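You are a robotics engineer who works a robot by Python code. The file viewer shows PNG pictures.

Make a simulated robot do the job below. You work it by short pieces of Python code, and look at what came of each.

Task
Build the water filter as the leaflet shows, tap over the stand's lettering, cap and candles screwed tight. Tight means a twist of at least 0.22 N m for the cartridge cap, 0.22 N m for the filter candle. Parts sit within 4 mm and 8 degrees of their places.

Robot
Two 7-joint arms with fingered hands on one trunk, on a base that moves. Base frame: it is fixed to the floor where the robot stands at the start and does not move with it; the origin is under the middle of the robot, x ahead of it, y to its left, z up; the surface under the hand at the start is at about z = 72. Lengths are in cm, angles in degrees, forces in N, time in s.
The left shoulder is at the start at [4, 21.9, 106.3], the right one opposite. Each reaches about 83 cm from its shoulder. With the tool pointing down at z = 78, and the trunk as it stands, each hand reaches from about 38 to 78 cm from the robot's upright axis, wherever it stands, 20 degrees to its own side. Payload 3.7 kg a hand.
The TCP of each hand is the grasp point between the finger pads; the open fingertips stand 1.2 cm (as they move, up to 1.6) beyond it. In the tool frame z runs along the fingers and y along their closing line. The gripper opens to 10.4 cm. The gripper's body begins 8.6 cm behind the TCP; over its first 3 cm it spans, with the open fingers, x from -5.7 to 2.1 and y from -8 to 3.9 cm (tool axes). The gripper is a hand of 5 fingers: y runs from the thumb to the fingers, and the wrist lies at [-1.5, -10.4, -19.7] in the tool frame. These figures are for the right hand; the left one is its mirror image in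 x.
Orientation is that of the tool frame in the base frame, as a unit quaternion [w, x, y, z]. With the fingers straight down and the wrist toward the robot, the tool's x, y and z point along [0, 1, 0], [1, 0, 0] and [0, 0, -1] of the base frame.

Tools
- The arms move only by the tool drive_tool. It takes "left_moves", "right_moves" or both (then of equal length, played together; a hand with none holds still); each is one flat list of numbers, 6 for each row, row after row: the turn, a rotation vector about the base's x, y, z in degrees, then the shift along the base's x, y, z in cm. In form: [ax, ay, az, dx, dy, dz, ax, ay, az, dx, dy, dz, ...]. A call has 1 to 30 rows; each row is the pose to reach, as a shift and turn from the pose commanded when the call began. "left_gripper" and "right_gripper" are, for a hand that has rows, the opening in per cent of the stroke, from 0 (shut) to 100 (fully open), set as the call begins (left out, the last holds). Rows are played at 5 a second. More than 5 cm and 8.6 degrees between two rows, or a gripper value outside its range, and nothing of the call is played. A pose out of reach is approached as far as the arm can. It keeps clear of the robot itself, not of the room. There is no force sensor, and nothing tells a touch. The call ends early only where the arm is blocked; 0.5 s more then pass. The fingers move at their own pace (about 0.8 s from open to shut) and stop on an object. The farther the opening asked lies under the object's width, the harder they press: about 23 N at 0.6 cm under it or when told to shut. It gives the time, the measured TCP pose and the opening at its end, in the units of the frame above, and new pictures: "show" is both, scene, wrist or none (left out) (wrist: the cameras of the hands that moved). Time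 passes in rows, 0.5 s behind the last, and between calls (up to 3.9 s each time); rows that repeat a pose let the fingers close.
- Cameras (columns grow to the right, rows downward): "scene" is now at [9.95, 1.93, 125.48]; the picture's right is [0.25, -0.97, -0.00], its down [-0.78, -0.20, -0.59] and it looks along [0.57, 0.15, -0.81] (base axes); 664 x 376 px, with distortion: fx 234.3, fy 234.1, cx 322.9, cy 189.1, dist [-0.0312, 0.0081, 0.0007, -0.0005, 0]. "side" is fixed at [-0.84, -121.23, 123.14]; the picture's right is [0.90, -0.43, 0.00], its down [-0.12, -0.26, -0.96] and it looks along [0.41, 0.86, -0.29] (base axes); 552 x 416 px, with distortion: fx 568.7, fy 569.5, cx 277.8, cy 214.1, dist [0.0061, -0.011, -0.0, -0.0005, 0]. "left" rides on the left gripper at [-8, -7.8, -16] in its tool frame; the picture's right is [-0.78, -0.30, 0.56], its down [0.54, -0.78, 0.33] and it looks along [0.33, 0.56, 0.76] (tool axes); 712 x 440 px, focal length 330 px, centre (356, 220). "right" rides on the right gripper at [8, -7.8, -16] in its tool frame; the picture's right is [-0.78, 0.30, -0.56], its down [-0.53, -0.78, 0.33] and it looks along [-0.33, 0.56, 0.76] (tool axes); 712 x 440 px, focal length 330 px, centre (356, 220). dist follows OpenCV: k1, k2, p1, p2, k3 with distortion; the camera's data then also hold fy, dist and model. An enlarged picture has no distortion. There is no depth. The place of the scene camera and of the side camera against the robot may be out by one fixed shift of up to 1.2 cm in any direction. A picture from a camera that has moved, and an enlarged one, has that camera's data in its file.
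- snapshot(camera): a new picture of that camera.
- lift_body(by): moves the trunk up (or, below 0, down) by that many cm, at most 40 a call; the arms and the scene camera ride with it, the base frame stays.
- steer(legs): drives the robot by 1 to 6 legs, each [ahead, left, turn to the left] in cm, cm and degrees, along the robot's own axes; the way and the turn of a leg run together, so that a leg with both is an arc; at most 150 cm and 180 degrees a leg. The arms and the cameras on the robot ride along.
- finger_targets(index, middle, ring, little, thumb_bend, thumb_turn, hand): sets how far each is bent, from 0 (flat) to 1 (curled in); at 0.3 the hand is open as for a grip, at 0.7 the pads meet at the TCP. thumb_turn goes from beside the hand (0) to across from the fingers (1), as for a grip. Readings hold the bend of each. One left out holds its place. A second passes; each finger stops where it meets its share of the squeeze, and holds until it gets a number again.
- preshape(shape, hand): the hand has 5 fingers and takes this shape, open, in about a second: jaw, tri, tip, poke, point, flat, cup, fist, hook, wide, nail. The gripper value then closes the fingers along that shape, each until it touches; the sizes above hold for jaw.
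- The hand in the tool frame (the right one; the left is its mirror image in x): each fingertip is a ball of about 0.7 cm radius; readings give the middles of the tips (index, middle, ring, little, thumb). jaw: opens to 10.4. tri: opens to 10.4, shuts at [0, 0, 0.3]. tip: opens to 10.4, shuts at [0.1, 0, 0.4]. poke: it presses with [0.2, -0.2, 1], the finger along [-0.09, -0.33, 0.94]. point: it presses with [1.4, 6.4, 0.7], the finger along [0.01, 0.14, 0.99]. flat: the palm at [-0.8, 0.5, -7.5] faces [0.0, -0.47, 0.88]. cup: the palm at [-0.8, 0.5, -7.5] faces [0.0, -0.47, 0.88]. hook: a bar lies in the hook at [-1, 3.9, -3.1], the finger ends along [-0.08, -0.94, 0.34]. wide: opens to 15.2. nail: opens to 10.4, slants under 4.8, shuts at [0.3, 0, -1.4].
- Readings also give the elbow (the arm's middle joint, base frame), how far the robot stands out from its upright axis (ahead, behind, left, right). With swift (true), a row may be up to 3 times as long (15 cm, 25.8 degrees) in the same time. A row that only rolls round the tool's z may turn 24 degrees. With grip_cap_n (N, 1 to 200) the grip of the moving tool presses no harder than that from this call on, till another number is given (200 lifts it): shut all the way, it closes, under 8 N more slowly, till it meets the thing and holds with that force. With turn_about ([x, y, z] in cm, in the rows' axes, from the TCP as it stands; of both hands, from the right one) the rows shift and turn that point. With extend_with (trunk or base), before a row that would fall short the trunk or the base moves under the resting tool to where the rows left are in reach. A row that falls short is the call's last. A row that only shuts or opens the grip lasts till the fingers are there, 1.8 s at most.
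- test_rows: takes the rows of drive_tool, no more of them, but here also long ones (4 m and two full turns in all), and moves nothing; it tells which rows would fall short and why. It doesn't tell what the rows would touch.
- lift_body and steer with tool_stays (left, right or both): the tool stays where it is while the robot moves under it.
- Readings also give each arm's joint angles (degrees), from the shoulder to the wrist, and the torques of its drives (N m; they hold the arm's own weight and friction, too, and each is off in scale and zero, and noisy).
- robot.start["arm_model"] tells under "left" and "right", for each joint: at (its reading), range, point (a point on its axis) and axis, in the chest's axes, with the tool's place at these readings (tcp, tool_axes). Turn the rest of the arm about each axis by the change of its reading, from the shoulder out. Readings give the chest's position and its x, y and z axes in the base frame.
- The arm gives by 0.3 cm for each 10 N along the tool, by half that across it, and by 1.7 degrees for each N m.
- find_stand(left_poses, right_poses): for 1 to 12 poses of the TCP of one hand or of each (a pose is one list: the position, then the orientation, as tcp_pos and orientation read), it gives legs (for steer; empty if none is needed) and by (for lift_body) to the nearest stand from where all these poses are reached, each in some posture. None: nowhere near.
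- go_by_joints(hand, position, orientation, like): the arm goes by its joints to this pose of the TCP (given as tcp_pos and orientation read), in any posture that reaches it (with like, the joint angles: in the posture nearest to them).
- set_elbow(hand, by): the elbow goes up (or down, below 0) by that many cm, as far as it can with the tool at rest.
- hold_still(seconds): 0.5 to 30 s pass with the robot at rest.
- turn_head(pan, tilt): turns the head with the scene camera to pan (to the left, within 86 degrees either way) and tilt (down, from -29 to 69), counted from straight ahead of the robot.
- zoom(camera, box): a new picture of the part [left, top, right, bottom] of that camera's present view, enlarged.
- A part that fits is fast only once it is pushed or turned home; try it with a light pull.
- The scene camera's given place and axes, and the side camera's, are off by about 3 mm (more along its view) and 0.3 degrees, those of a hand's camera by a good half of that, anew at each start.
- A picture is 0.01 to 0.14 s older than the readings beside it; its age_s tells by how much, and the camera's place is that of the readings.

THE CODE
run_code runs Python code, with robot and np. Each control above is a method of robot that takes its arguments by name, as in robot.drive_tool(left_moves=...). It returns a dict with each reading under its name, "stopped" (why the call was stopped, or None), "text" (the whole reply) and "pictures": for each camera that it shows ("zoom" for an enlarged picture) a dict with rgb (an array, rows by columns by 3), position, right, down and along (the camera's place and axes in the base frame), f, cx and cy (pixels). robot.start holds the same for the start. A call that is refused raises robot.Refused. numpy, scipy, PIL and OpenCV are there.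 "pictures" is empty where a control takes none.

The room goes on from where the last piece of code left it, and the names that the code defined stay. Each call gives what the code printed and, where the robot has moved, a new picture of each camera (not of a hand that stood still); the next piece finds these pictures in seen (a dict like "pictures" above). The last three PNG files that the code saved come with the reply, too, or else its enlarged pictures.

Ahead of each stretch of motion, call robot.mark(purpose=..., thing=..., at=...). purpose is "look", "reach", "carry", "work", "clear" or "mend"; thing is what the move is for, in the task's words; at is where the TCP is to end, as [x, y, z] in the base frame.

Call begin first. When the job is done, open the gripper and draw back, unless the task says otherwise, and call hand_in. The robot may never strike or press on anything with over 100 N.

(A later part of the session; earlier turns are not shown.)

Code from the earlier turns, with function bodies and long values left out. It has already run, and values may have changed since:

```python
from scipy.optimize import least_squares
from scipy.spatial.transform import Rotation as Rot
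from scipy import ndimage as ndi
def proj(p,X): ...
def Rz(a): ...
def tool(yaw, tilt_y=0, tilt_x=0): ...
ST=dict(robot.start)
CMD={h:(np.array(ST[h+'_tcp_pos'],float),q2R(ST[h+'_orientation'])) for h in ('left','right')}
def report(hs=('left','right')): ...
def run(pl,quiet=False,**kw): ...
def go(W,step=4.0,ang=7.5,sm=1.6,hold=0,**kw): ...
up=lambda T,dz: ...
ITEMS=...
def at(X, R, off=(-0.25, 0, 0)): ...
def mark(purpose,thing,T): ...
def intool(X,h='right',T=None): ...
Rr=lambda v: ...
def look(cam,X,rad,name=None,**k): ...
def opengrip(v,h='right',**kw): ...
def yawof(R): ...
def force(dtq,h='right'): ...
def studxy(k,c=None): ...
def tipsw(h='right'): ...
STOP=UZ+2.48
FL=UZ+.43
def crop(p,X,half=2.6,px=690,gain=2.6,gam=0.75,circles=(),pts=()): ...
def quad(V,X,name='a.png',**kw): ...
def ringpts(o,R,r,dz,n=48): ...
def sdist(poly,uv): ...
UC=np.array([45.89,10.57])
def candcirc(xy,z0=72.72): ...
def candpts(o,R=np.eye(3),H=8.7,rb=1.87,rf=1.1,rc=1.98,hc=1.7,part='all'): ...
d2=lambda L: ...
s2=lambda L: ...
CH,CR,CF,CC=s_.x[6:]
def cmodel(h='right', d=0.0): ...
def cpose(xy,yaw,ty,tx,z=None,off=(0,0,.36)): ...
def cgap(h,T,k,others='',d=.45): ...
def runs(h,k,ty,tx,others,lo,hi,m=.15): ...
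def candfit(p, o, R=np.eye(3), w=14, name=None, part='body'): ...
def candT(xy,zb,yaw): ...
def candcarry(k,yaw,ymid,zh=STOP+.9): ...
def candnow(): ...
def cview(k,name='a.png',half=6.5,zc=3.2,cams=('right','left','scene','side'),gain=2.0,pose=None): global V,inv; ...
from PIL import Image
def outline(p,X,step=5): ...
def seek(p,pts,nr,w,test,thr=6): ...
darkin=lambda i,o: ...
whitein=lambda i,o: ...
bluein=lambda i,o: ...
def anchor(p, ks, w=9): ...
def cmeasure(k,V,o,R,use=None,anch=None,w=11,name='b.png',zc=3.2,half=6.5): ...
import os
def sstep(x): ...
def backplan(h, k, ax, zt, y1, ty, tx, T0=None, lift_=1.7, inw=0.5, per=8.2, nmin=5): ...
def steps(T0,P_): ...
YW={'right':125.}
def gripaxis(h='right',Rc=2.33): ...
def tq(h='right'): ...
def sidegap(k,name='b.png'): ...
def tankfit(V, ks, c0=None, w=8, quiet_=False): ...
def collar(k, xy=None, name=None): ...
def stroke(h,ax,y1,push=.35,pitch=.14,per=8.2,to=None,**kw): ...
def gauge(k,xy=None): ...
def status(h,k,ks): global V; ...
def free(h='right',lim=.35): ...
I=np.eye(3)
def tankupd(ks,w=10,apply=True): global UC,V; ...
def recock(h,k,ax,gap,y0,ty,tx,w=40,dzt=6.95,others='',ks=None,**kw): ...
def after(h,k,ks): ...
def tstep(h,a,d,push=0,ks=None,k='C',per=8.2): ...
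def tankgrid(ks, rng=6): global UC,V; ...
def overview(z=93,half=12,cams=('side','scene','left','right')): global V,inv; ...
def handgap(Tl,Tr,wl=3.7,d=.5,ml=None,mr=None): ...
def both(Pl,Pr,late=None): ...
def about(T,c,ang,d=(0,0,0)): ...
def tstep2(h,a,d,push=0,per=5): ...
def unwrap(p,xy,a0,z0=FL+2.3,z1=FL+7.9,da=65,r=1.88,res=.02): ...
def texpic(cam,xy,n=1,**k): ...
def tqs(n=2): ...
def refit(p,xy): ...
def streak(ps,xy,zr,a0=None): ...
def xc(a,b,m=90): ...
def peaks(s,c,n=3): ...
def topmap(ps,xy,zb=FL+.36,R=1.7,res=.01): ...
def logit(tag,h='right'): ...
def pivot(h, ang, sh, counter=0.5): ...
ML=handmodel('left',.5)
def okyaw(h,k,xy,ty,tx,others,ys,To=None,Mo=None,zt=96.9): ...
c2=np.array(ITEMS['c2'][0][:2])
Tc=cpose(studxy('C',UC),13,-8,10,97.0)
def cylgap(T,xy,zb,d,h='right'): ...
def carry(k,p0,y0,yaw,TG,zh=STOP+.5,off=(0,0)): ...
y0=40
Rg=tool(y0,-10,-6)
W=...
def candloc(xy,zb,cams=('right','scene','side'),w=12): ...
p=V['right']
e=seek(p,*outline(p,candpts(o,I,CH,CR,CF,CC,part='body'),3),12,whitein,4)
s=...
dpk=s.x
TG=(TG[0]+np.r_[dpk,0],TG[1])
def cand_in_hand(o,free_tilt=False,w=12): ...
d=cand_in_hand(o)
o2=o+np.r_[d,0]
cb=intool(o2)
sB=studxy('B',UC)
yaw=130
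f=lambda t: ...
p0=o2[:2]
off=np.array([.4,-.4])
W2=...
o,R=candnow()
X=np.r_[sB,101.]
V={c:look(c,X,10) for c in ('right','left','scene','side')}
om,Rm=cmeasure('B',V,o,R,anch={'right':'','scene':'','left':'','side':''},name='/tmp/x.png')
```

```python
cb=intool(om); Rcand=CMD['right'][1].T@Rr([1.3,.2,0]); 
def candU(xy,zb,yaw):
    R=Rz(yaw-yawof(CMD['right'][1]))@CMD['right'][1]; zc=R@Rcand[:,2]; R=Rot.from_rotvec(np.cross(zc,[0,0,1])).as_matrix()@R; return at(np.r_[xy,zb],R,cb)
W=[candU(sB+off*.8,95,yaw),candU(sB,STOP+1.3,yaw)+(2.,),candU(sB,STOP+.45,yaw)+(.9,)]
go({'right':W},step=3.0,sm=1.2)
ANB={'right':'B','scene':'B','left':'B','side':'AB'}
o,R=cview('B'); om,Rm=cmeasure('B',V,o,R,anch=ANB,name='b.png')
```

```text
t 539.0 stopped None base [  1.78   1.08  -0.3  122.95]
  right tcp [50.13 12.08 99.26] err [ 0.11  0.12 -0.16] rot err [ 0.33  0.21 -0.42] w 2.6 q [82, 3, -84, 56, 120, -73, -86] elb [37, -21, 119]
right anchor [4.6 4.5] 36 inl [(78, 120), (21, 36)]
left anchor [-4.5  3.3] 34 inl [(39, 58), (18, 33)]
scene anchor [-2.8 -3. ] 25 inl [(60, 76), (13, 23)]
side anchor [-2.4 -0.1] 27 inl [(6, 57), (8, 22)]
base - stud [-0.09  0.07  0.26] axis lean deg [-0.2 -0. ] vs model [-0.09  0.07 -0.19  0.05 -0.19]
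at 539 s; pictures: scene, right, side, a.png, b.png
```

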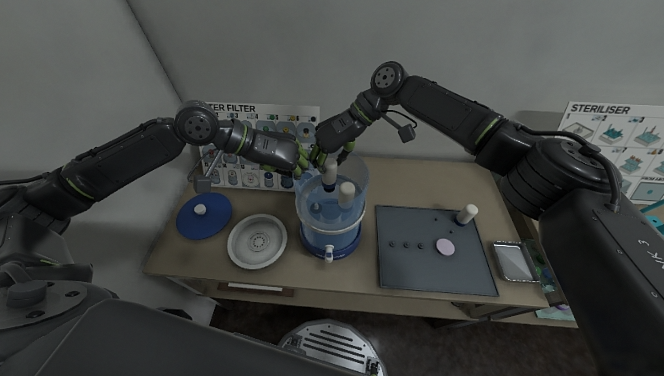

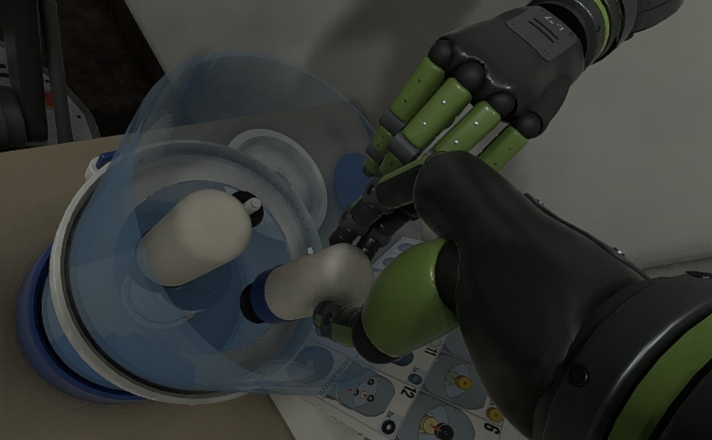

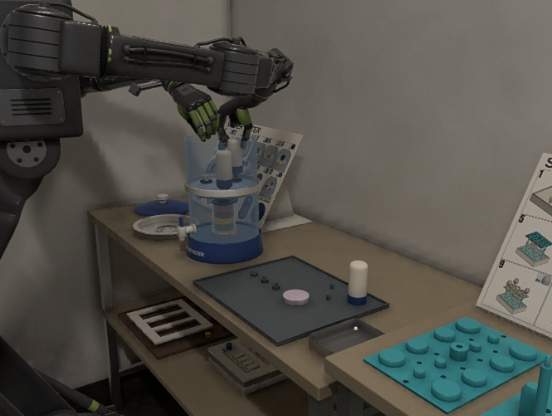

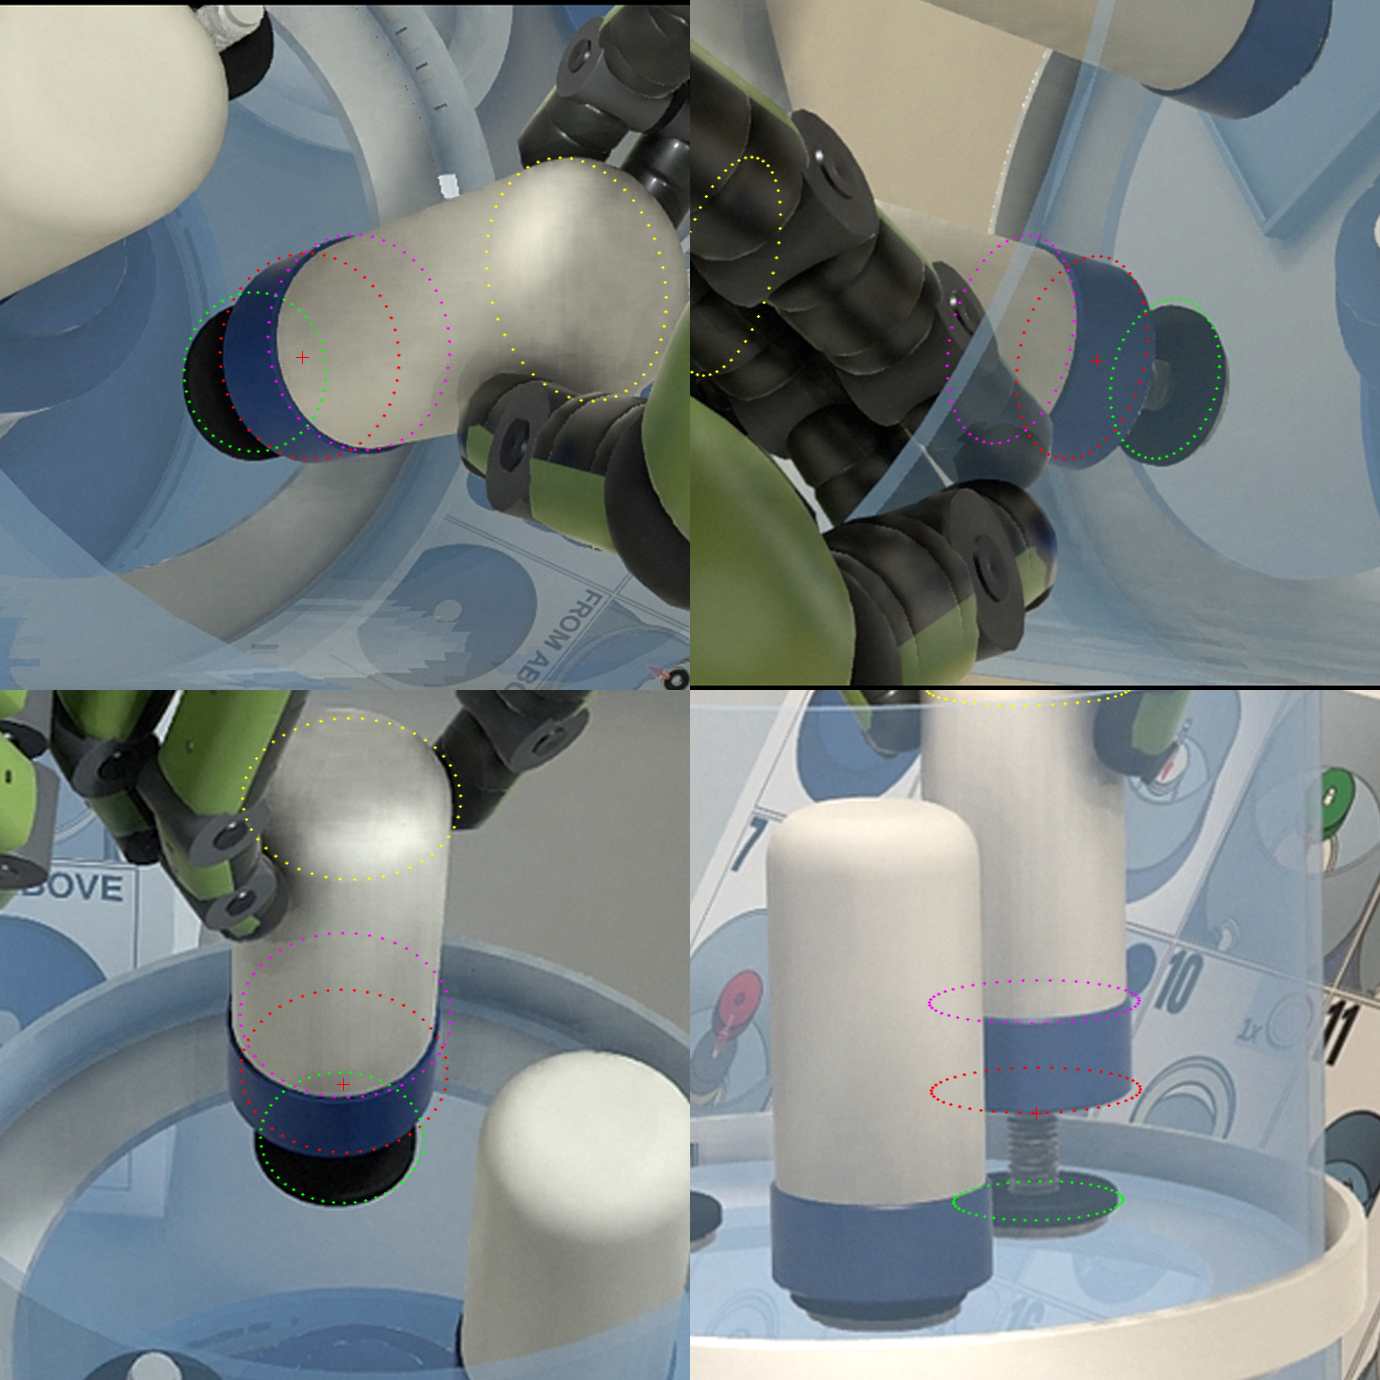

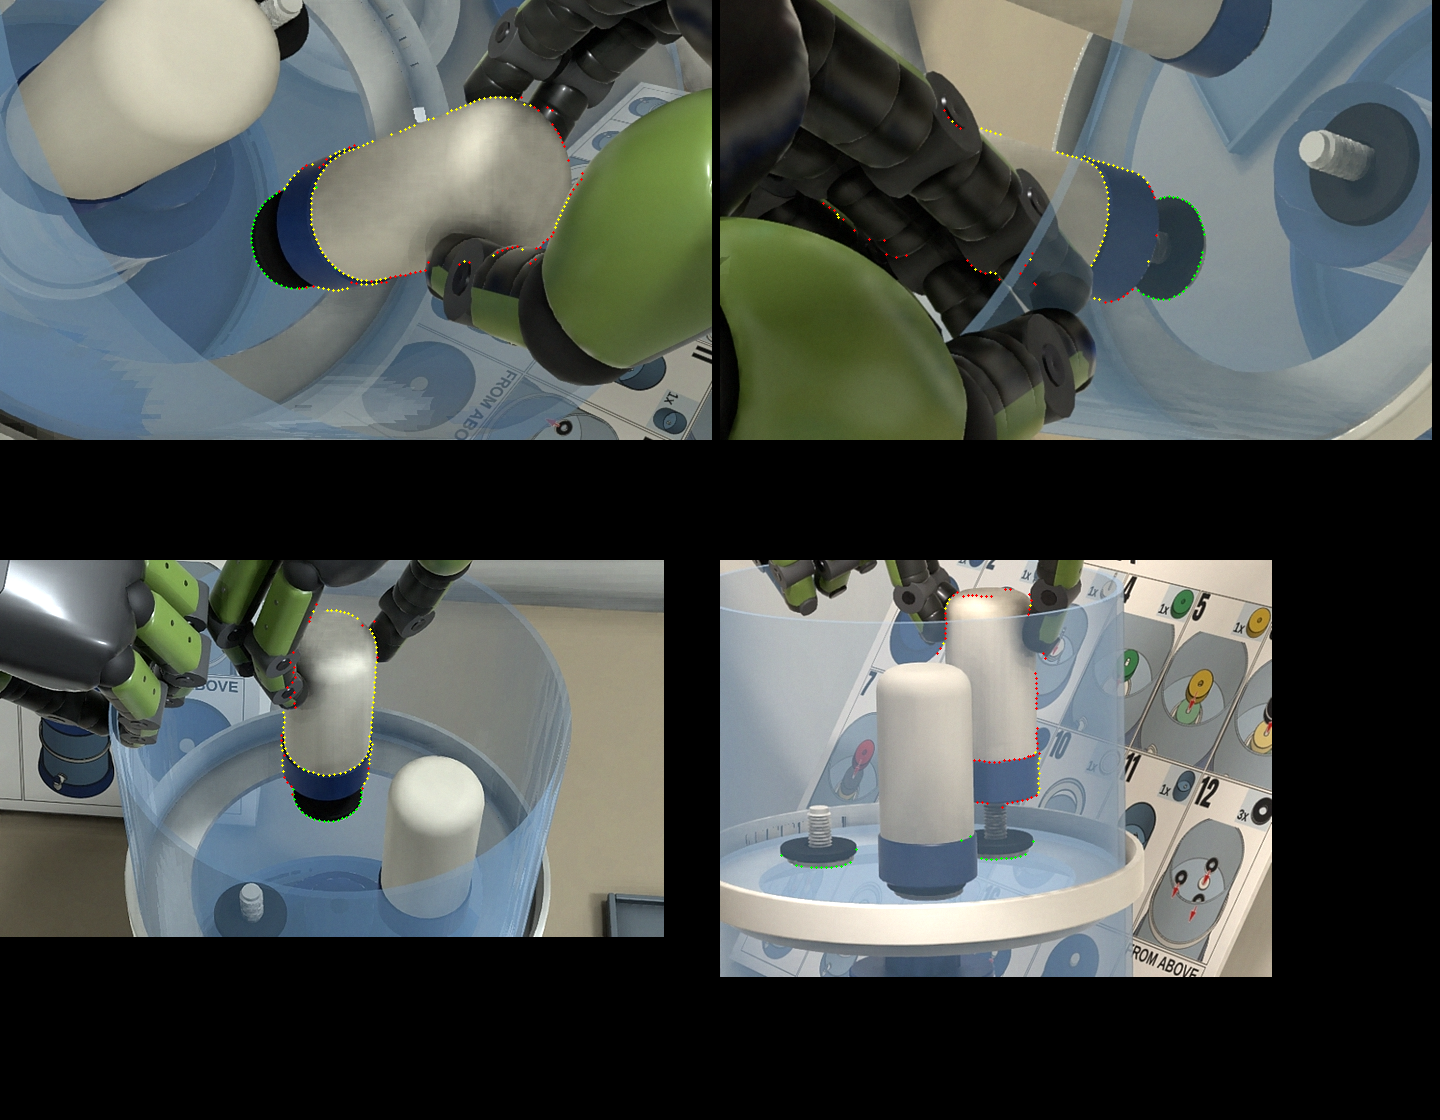

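```python
T0=CMD['right']; ax=candnow()[0][:2]; d=np.array([.09,-.13,0])
P_=[about(T0,ax,-1,d+[0,0,-.12]),about(T0,ax,-3,d+[0,0,-.35]),about(T0,ax,-5,d+[0,0,-.6]),about(T0,ax,-7,d+[0,0,-.85])]
mark('work','filter candle',P_[-1]); tq0=tq()
run({'right':P_}); YW['right']-=7; print(force(tq()-tq0))
o,R=cview('B'); om,Rm=cmeasure('B',V,o,R,anch=ANB,name='/tmp/x.png'); os.remove('/tmp/x.png')
```

```text
t 540.3 stopped None base [  1.77   1.07  -0.3  122.95]
  right tcp [50.08 11.81 98.59] err [-0.04 -0.02  0.02] rot err [ 0.22  0.13 -0.21] w 2.6 q [81, 6, -85, 62, 118, -67, -78] elb [37, -23, 118]
F [ 0.5  0.4 -0.9] T [-0.08  0.03  0.02] (+-0.13 on Tz)
right anchor [7.6 3.3] 26 inl [(88, 125), (24, 43)]
left anchor [-4.7  3.3] 33 inl [(45, 67), (22, 35)]
scene anchor [-2.9 -2.7] 24 inl [(63, 77), (20, 25)]
side anchor [-2.5 -0.5] 18 inl [(18, 53), (10, 20)]
base - stud [ 0.02 -0.04 -0.58] axis lean deg [-0.5 -1.1] vs model [-0.07  0.09 -0.18  1.06 -0.46]
at 540 s; pictures: scene, right, side, a.png
```

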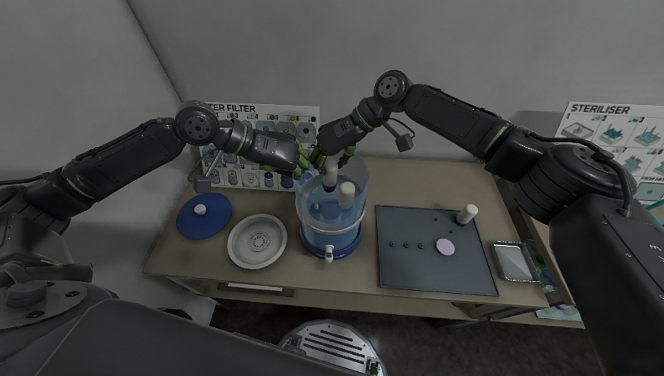

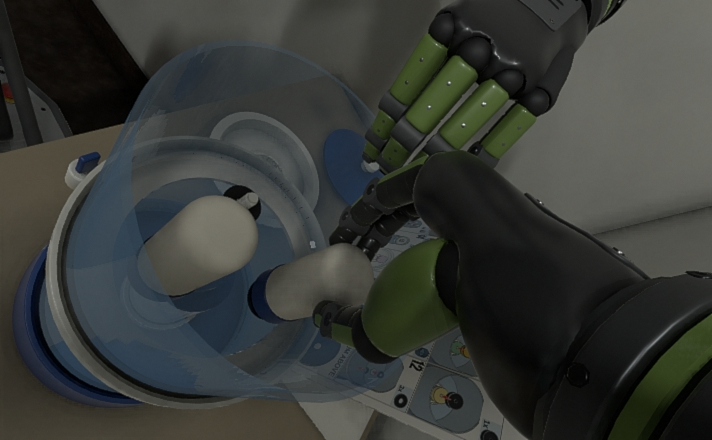

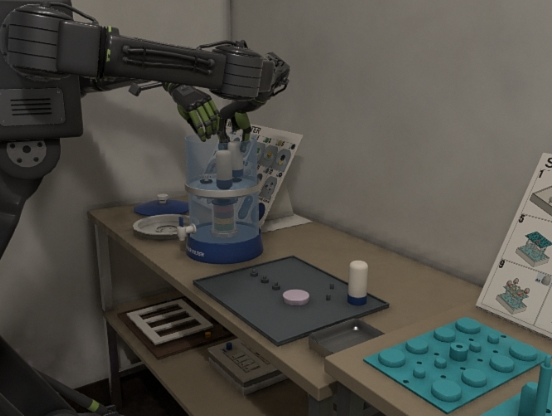

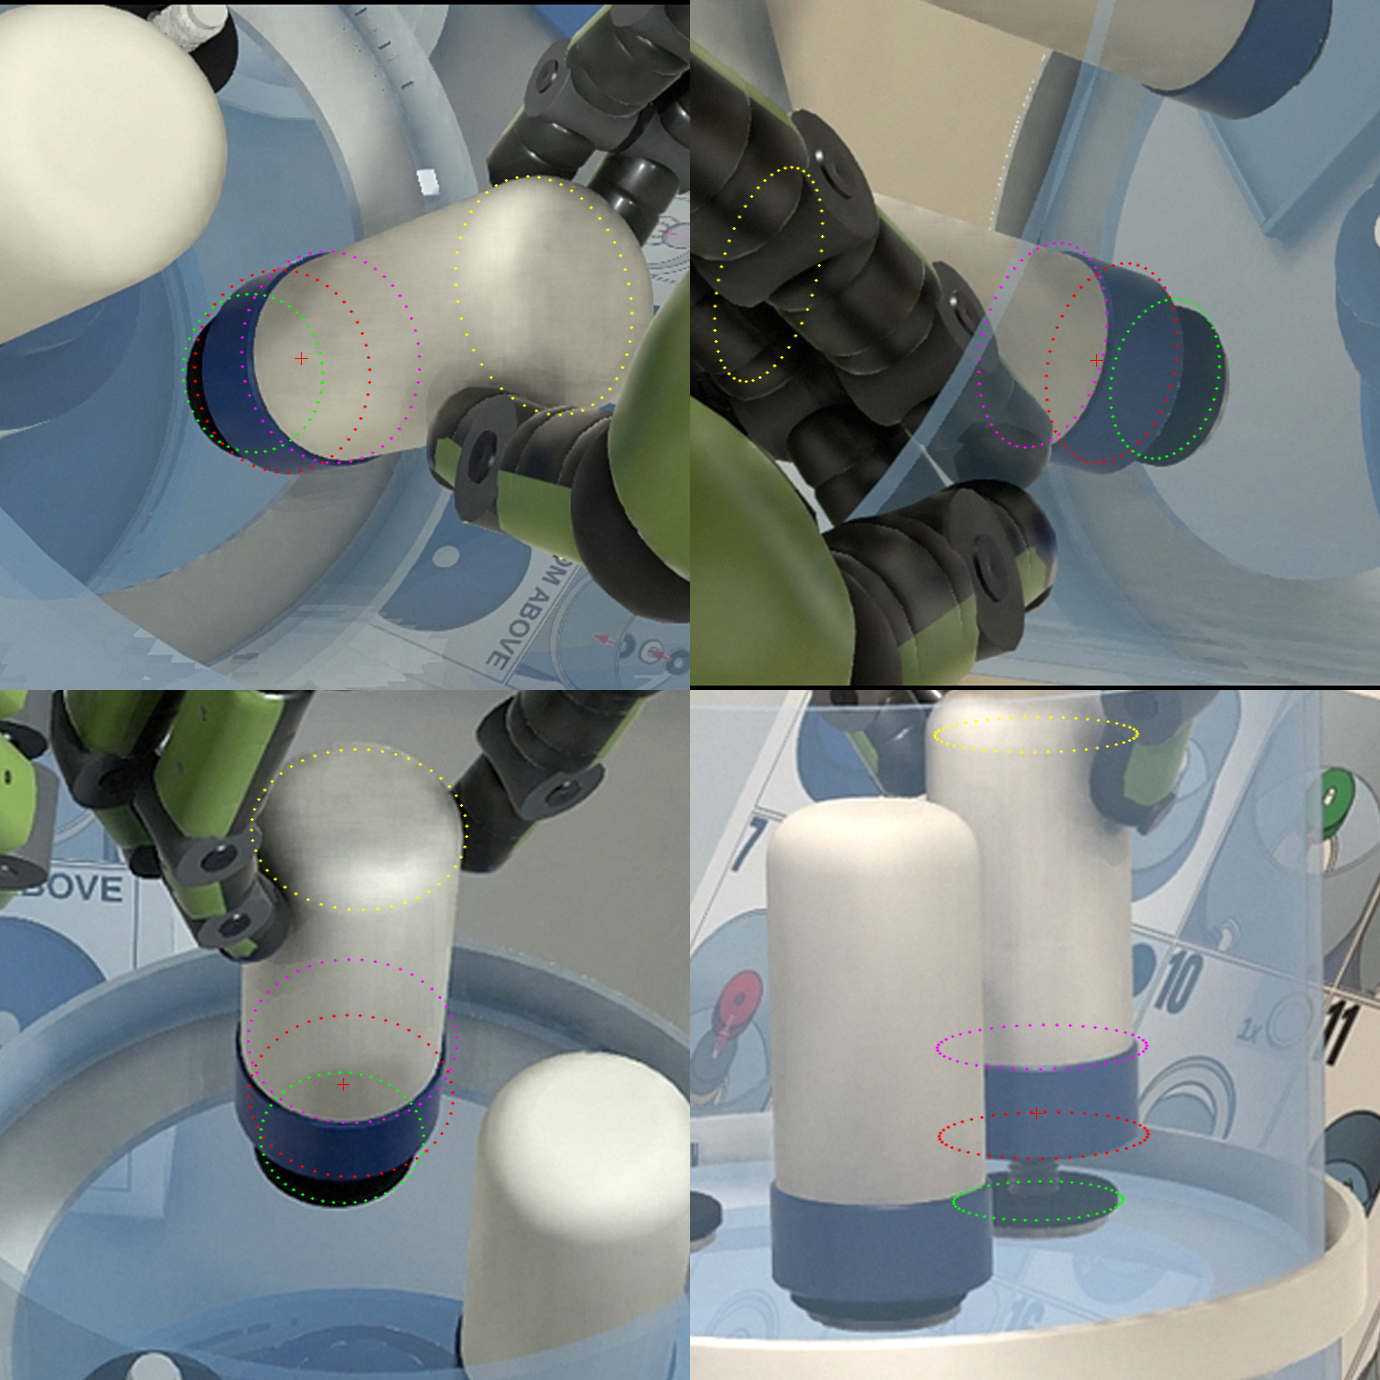

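```python
T0=CMD['right']; ax=candnow()[0][:2]
P_=[about(T0,ax,-a_,[0,0,-z_]) for a_,z_ in ((2,.3),(5,.6),(10,.85),(17,.95),(24,.97),(31,.98),(35,.99))]
mark('work','filter candle',P_[-1])
run({'right':P_}); YW['right']-=35; print(YW,force(tq()-tq0),ST['right_fingertips'])
def collarB(k,cam='side',a0=-25,a1=25,xy=None):
    xy=studxy(k,UC) if xy is None else xy; p=look(cam,np.r_[xy,FL+1.4],2.4); u=p['position'][:2]-xy; u/=np.linalg.norm(u); t=np.array([-u[1],u[0]])
    zz=np.arange(FL-.6,FL+3.6,.01); im=ndi.gaussian_filter(p['rgb'].astype(float),(.7,.7,0)); pr=0
    for a in np.radians(np.linspace(a0,a1,11)):
        q=proj(p,np.c_[np.tile(xy+1.88*(u*np.cos(a)+t*np.sin(a)),(len(zz),1)),zz])-.5; pr=pr+ndi.map_coordinates(im[...,0],[q[:,1],q[:,0]],order=1)/11
    g=pr[10:]-pr[:-10]; m=zz[5:-5]>FL+1.6; i=np.argmax(g*m); j=slice(i-8,i+9); ww=np.clip(g[j]-.5*g[i],0,None); z=(zz[5:-5][j]*ww).sum()/ww.sum()
    im2,_=crop(p,np.r_[xy,FL+1.4],half=3.2,gain=2.0); Image.fromarray(im2).save('b.png')
    return z-1.7-.15-(FL+.36)-.11
def gauge(k,xy=None): return collarB(k,a0=-12 if k=='B' else -25,a1=25 if k!='A' else 12,xy=xy)
print(gauge('C'),gauge('B'))
o,R=cview('B'); om,Rm=cmeasure('B',V,o+[0,0,.2],R,anch=ANB,name='/tmp/x.png'); os.remove('/tmp/x.png')
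```

```text
t 542.1 stopped None base [  1.68   1.05  -0.3  122.92]
  right tcp [49.91 11.9  97.87] err [-0.25  0.11  0.29] rot err [ 0.59 -0.19 -0.38] w 2.44 q [90, 14, -101, 86, 96, -35, -22] elb [37, -27, 122]
{'right': 88} F [ 4.6  3.2 -8.1] T [ 0.01 -0.13 -0.27] (+-0.13 on Tz) [[0.95, 1.88, 0.4], [-0.97, 1.9, 0.35], [-2.43, -0.34, -6.57], [-3.66, -0.48, -7.1], [-0.19, -2.09, 0.25]]
0.03501522561384661 0.4831830477045992
right anchor [ 6.5 -4.9] 16 inl [(13, 125), (4, 39)]
left anchor [-3.4 -3.4] 27 inl [(41, 49), (29, 32)]
scene anchor [ 0.2 -0. ] 19 inl [(27, 65), (22, 35)]
side anchor [-3.7  0.7] 33 inl [(2, 54), (8, 19)]
base - stud [ 0.02  0.1  -1.31] axis lean deg [ 1.7 -2. ] vs model [-0.07  0.23 -0.12  1.98  1.73]
at 542 s; pictures: scene, right, side, b.png, a.png
```

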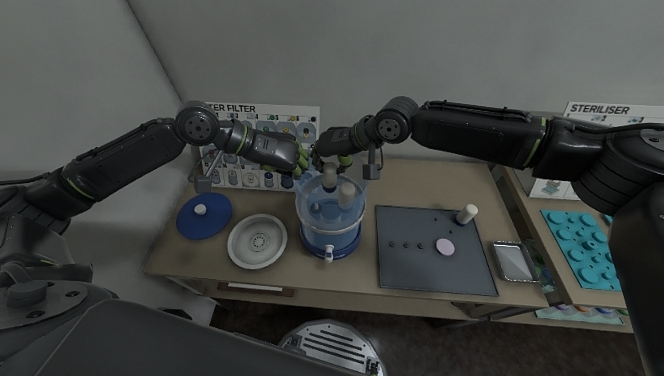

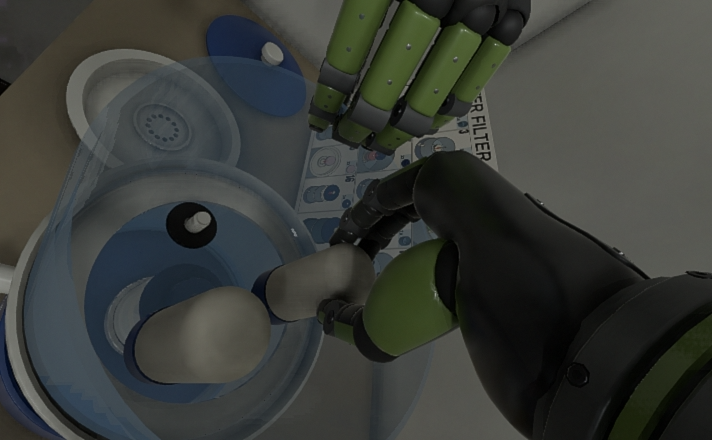

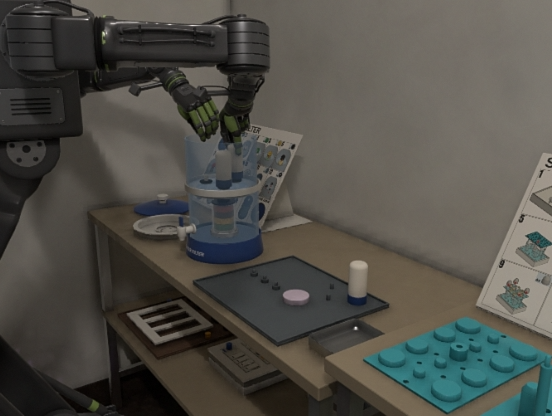

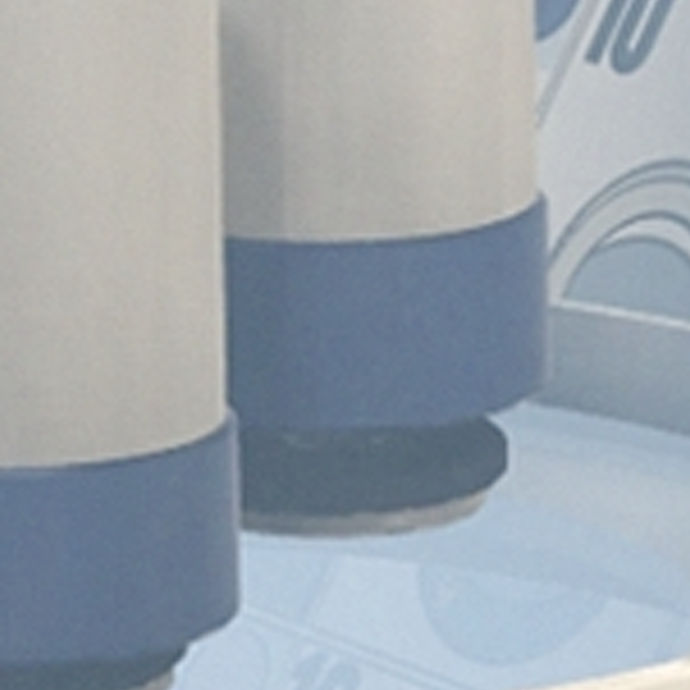

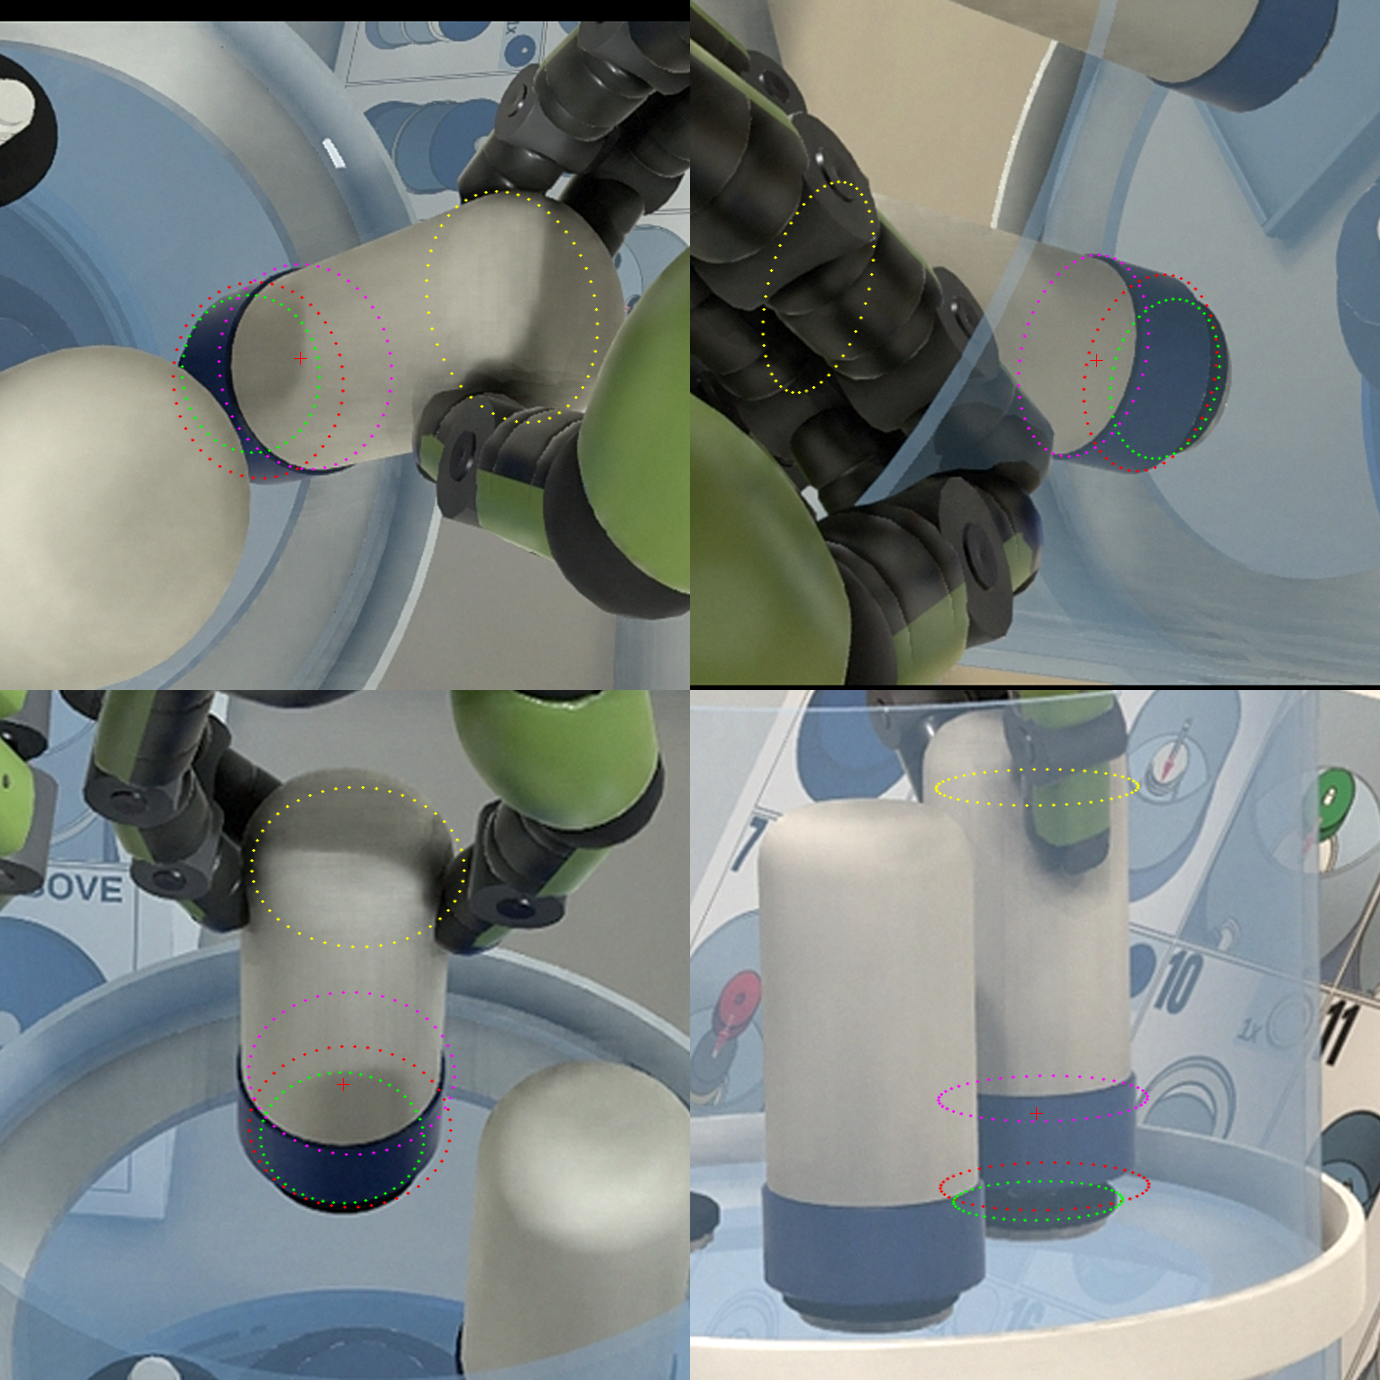

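```python
tankgrid({'scene':'A','left':'A','right':'A','side':'A'}) if False else None
ysB=np.arange(110,4,-10)
for zt in (96.95,97.25):
  for ty,tx in ((-10,-22),(-12,-24),(-10,-26),(-14,-26),(-14,-22)):
    print(zt,ty,tx,[round(float(cgap('right',cpose(sB,y,ty,tx,zt),'B','C',d=.25)),2) for y in ysB],'open',[round(float(cgap('right',cpose(sB,y,ty,tx,zt),'B','C',d=.62)),2) for y in (110,100,20,10)],round(handgap(CMD['left'],cpose(sB,10,ty,tx,zt),ml=ML),2))
Image.new('RGB',(8,8)).save('n.png')
```

```text
96.95 -10 -22 [0.49, 0.71, 0.94, 1.08, 0.81, 0.58, 0.43, 0.32, 0.27, 0.24, 0.26] open [0.4, 0.71, -0.03, 0.02] 0.97
96.95 -12 -24 [0.32, 0.8, 1.05, 1.22, 0.85, 0.43, 0.31, 0.44, 0.38, 0.37, 0.4] open [0.23, 0.8, 0.07, 0.11] 0.73
96.95 -10 -26 [0.04, 0.49, 0.75, 1.08, 0.82, 0.36, 0.19, 0.35, 0.45, 0.45, 0.5] open [-0.05, 0.49, 0.15, 0.2] 1.08
96.95 -14 -26 [0.16, 0.83, 1.14, 1.31, 0.7, 0.31, 0.18, 0.38, 0.48, 0.46, 0.5] open [0.07, 0.74, 0.17, 0.2] 0.48
96.95 -14 -22 [0.61, 1.1, 1.34, 1.19, 0.88, 0.51, 0.43, 0.37, 0.3, 0.25, 0.24] open [0.52, 1.1, -0.02, 0.01] 0.35
97.25 -10 -22 [0.64, 0.95, 1.14, 1.08, 0.81, 0.6, 0.43, 0.32, 0.27, 0.25, 0.29] open [0.52, 0.95, -0.03, 0.02] 1.03
97.25 -12 -24 [0.44, 1.02, 1.24, 1.22, 0.95, 0.59, 0.47, 0.44, 0.38, 0.37, 0.4] open [0.35, 0.95, 0.07, 0.11] 0.77
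97.25 -10 -26 [0.15, 0.72, 0.94, 1.24, 0.94, 0.5, 0.34, 0.49, 0.45, 0.45, 0.5] open [0.06, 0.67, 0.15, 0.2] 1.11
97.25 -14 -26 [0.25, 0.89, 1.33, 1.36, 0.85, 0.45, 0.32, 0.52, 0.48, 0.46, 0.5] open [0.16, 0.8, 0.17, 0.2] 0.51
97.25 -14 -22 [0.74, 1.32, 1.52, 1.19, 0.91, 0.68, 0.5, 0.37, 0.3, 0.27, 0.28] open [0.65, 1.25, -0.02, 0.01] 0.4
at 542 s; pictures: n.png
```

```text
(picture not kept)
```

```python
gap=.48; axB=sB+[.06,-.1]
a=recock('right','B',axB,gap,108,-12,-24,dzt=7.15,others='C',lift_=.4,inw=0); report(['right'])
o,R=cview('B',pose=(np.r_[sB,FL+.36+gap],I),zc=6,half=7)
```

```text
regrip axis [49.91 11.77  2.3 ] w 3.1 min gap 0.53 [[0.93, 2.31, 0.37], [-0.89, 2.39, 0.36], [-0.09, -2.39, 0.24]]
t 546.0 stopped None base [  1.84   1.03  -0.3  123.1 ]
  right tcp [50.05 11.66 97.93] err [0.02 0.03 0.09] rot err [-0.15  0.09 -0.19] w 3.1 q [69, 16, -77, 71, 123, -54, -81] elb [35, -28, 113]
at 546 s; pictures: scene, right, side, a.png
```

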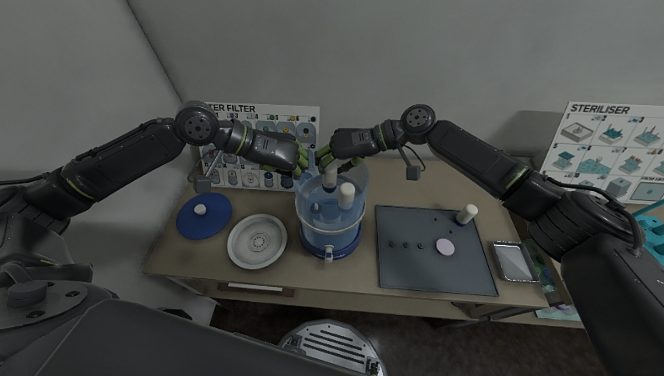

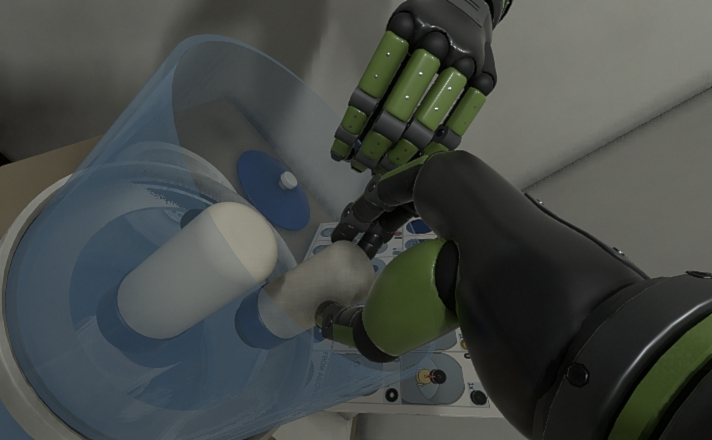

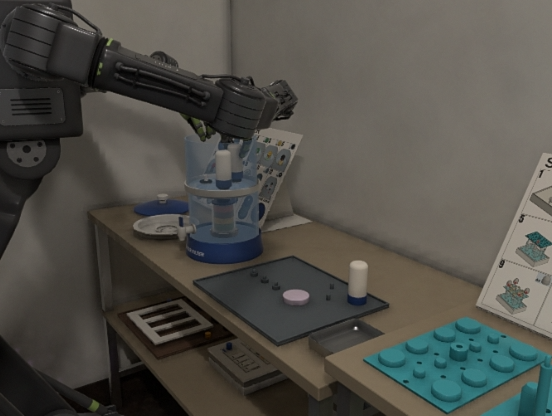

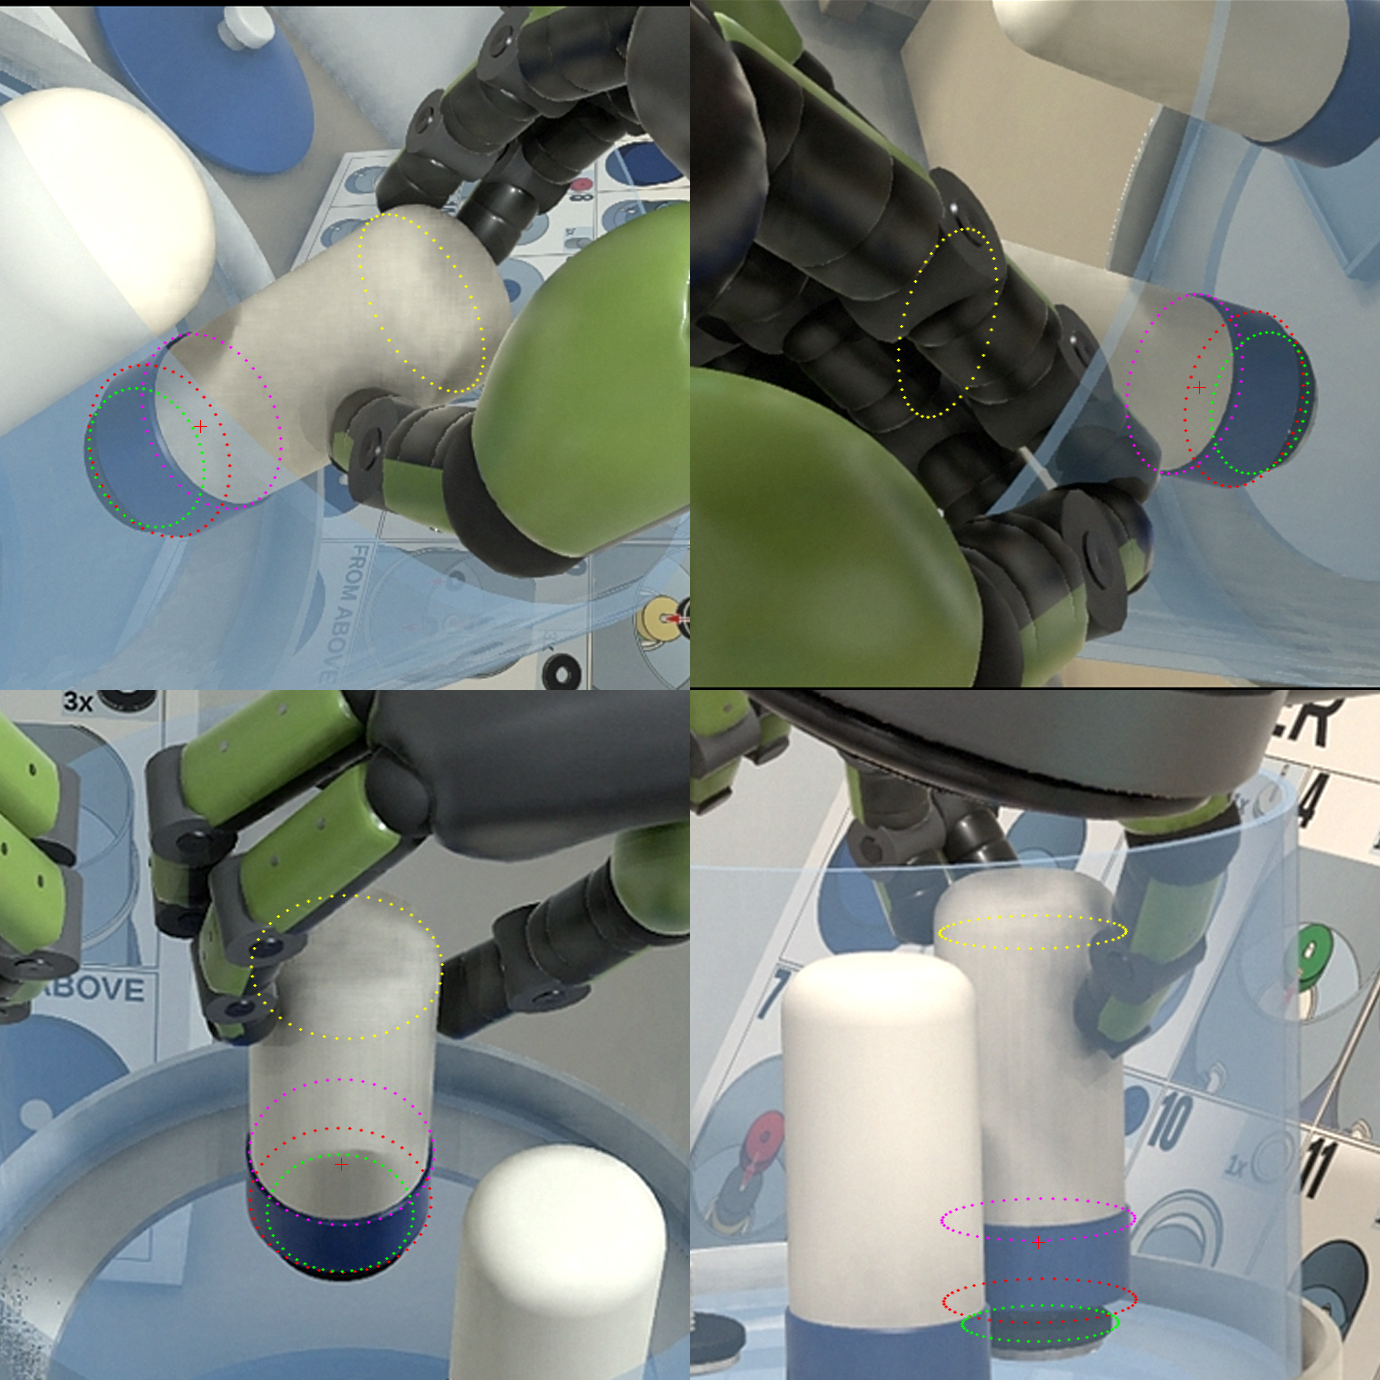

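```python
mark('work','filter candle',cpose(a[:2],14,-12,-24,FL+7.4+gap))
stroke('right',a,14,push=.25,pitch=.15,to=(a[:2]+axB)/2); print(ST['right_fingertips'],gripaxis().round(2)); gap=gauge('B'); print(gap)
X=np.r_[sB,101.]; V={c:look(c,X,11) for c in ('right','left','scene','side')}
inv=quad(V,X,half=11,gain=2.0,gam=.9); os.remove('b.png')
```

```text
t 549.4 stopped None base [  1.75   1.16  -0.3  122.82]
  right tcp [49.8  11.86 97.86] err [-0.02  0.19  0.31] rot err [ 0.41 -0.61  0.04] w 2.61 q [54, 1, -79, 102, -6, -92, 60] elb [31, -20, 105]
[[0.91, 2.22, 0.42], [-0.85, 2.34, 0.41], [-2.51, -0.52, -6.58], [-3.55, -0.63, -7.13], [-0.25, -2.16, 0.2]] [50.05 11.75  2.19]
0.45235918077571513
at 549 s; pictures: scene, right, side, a.png
```

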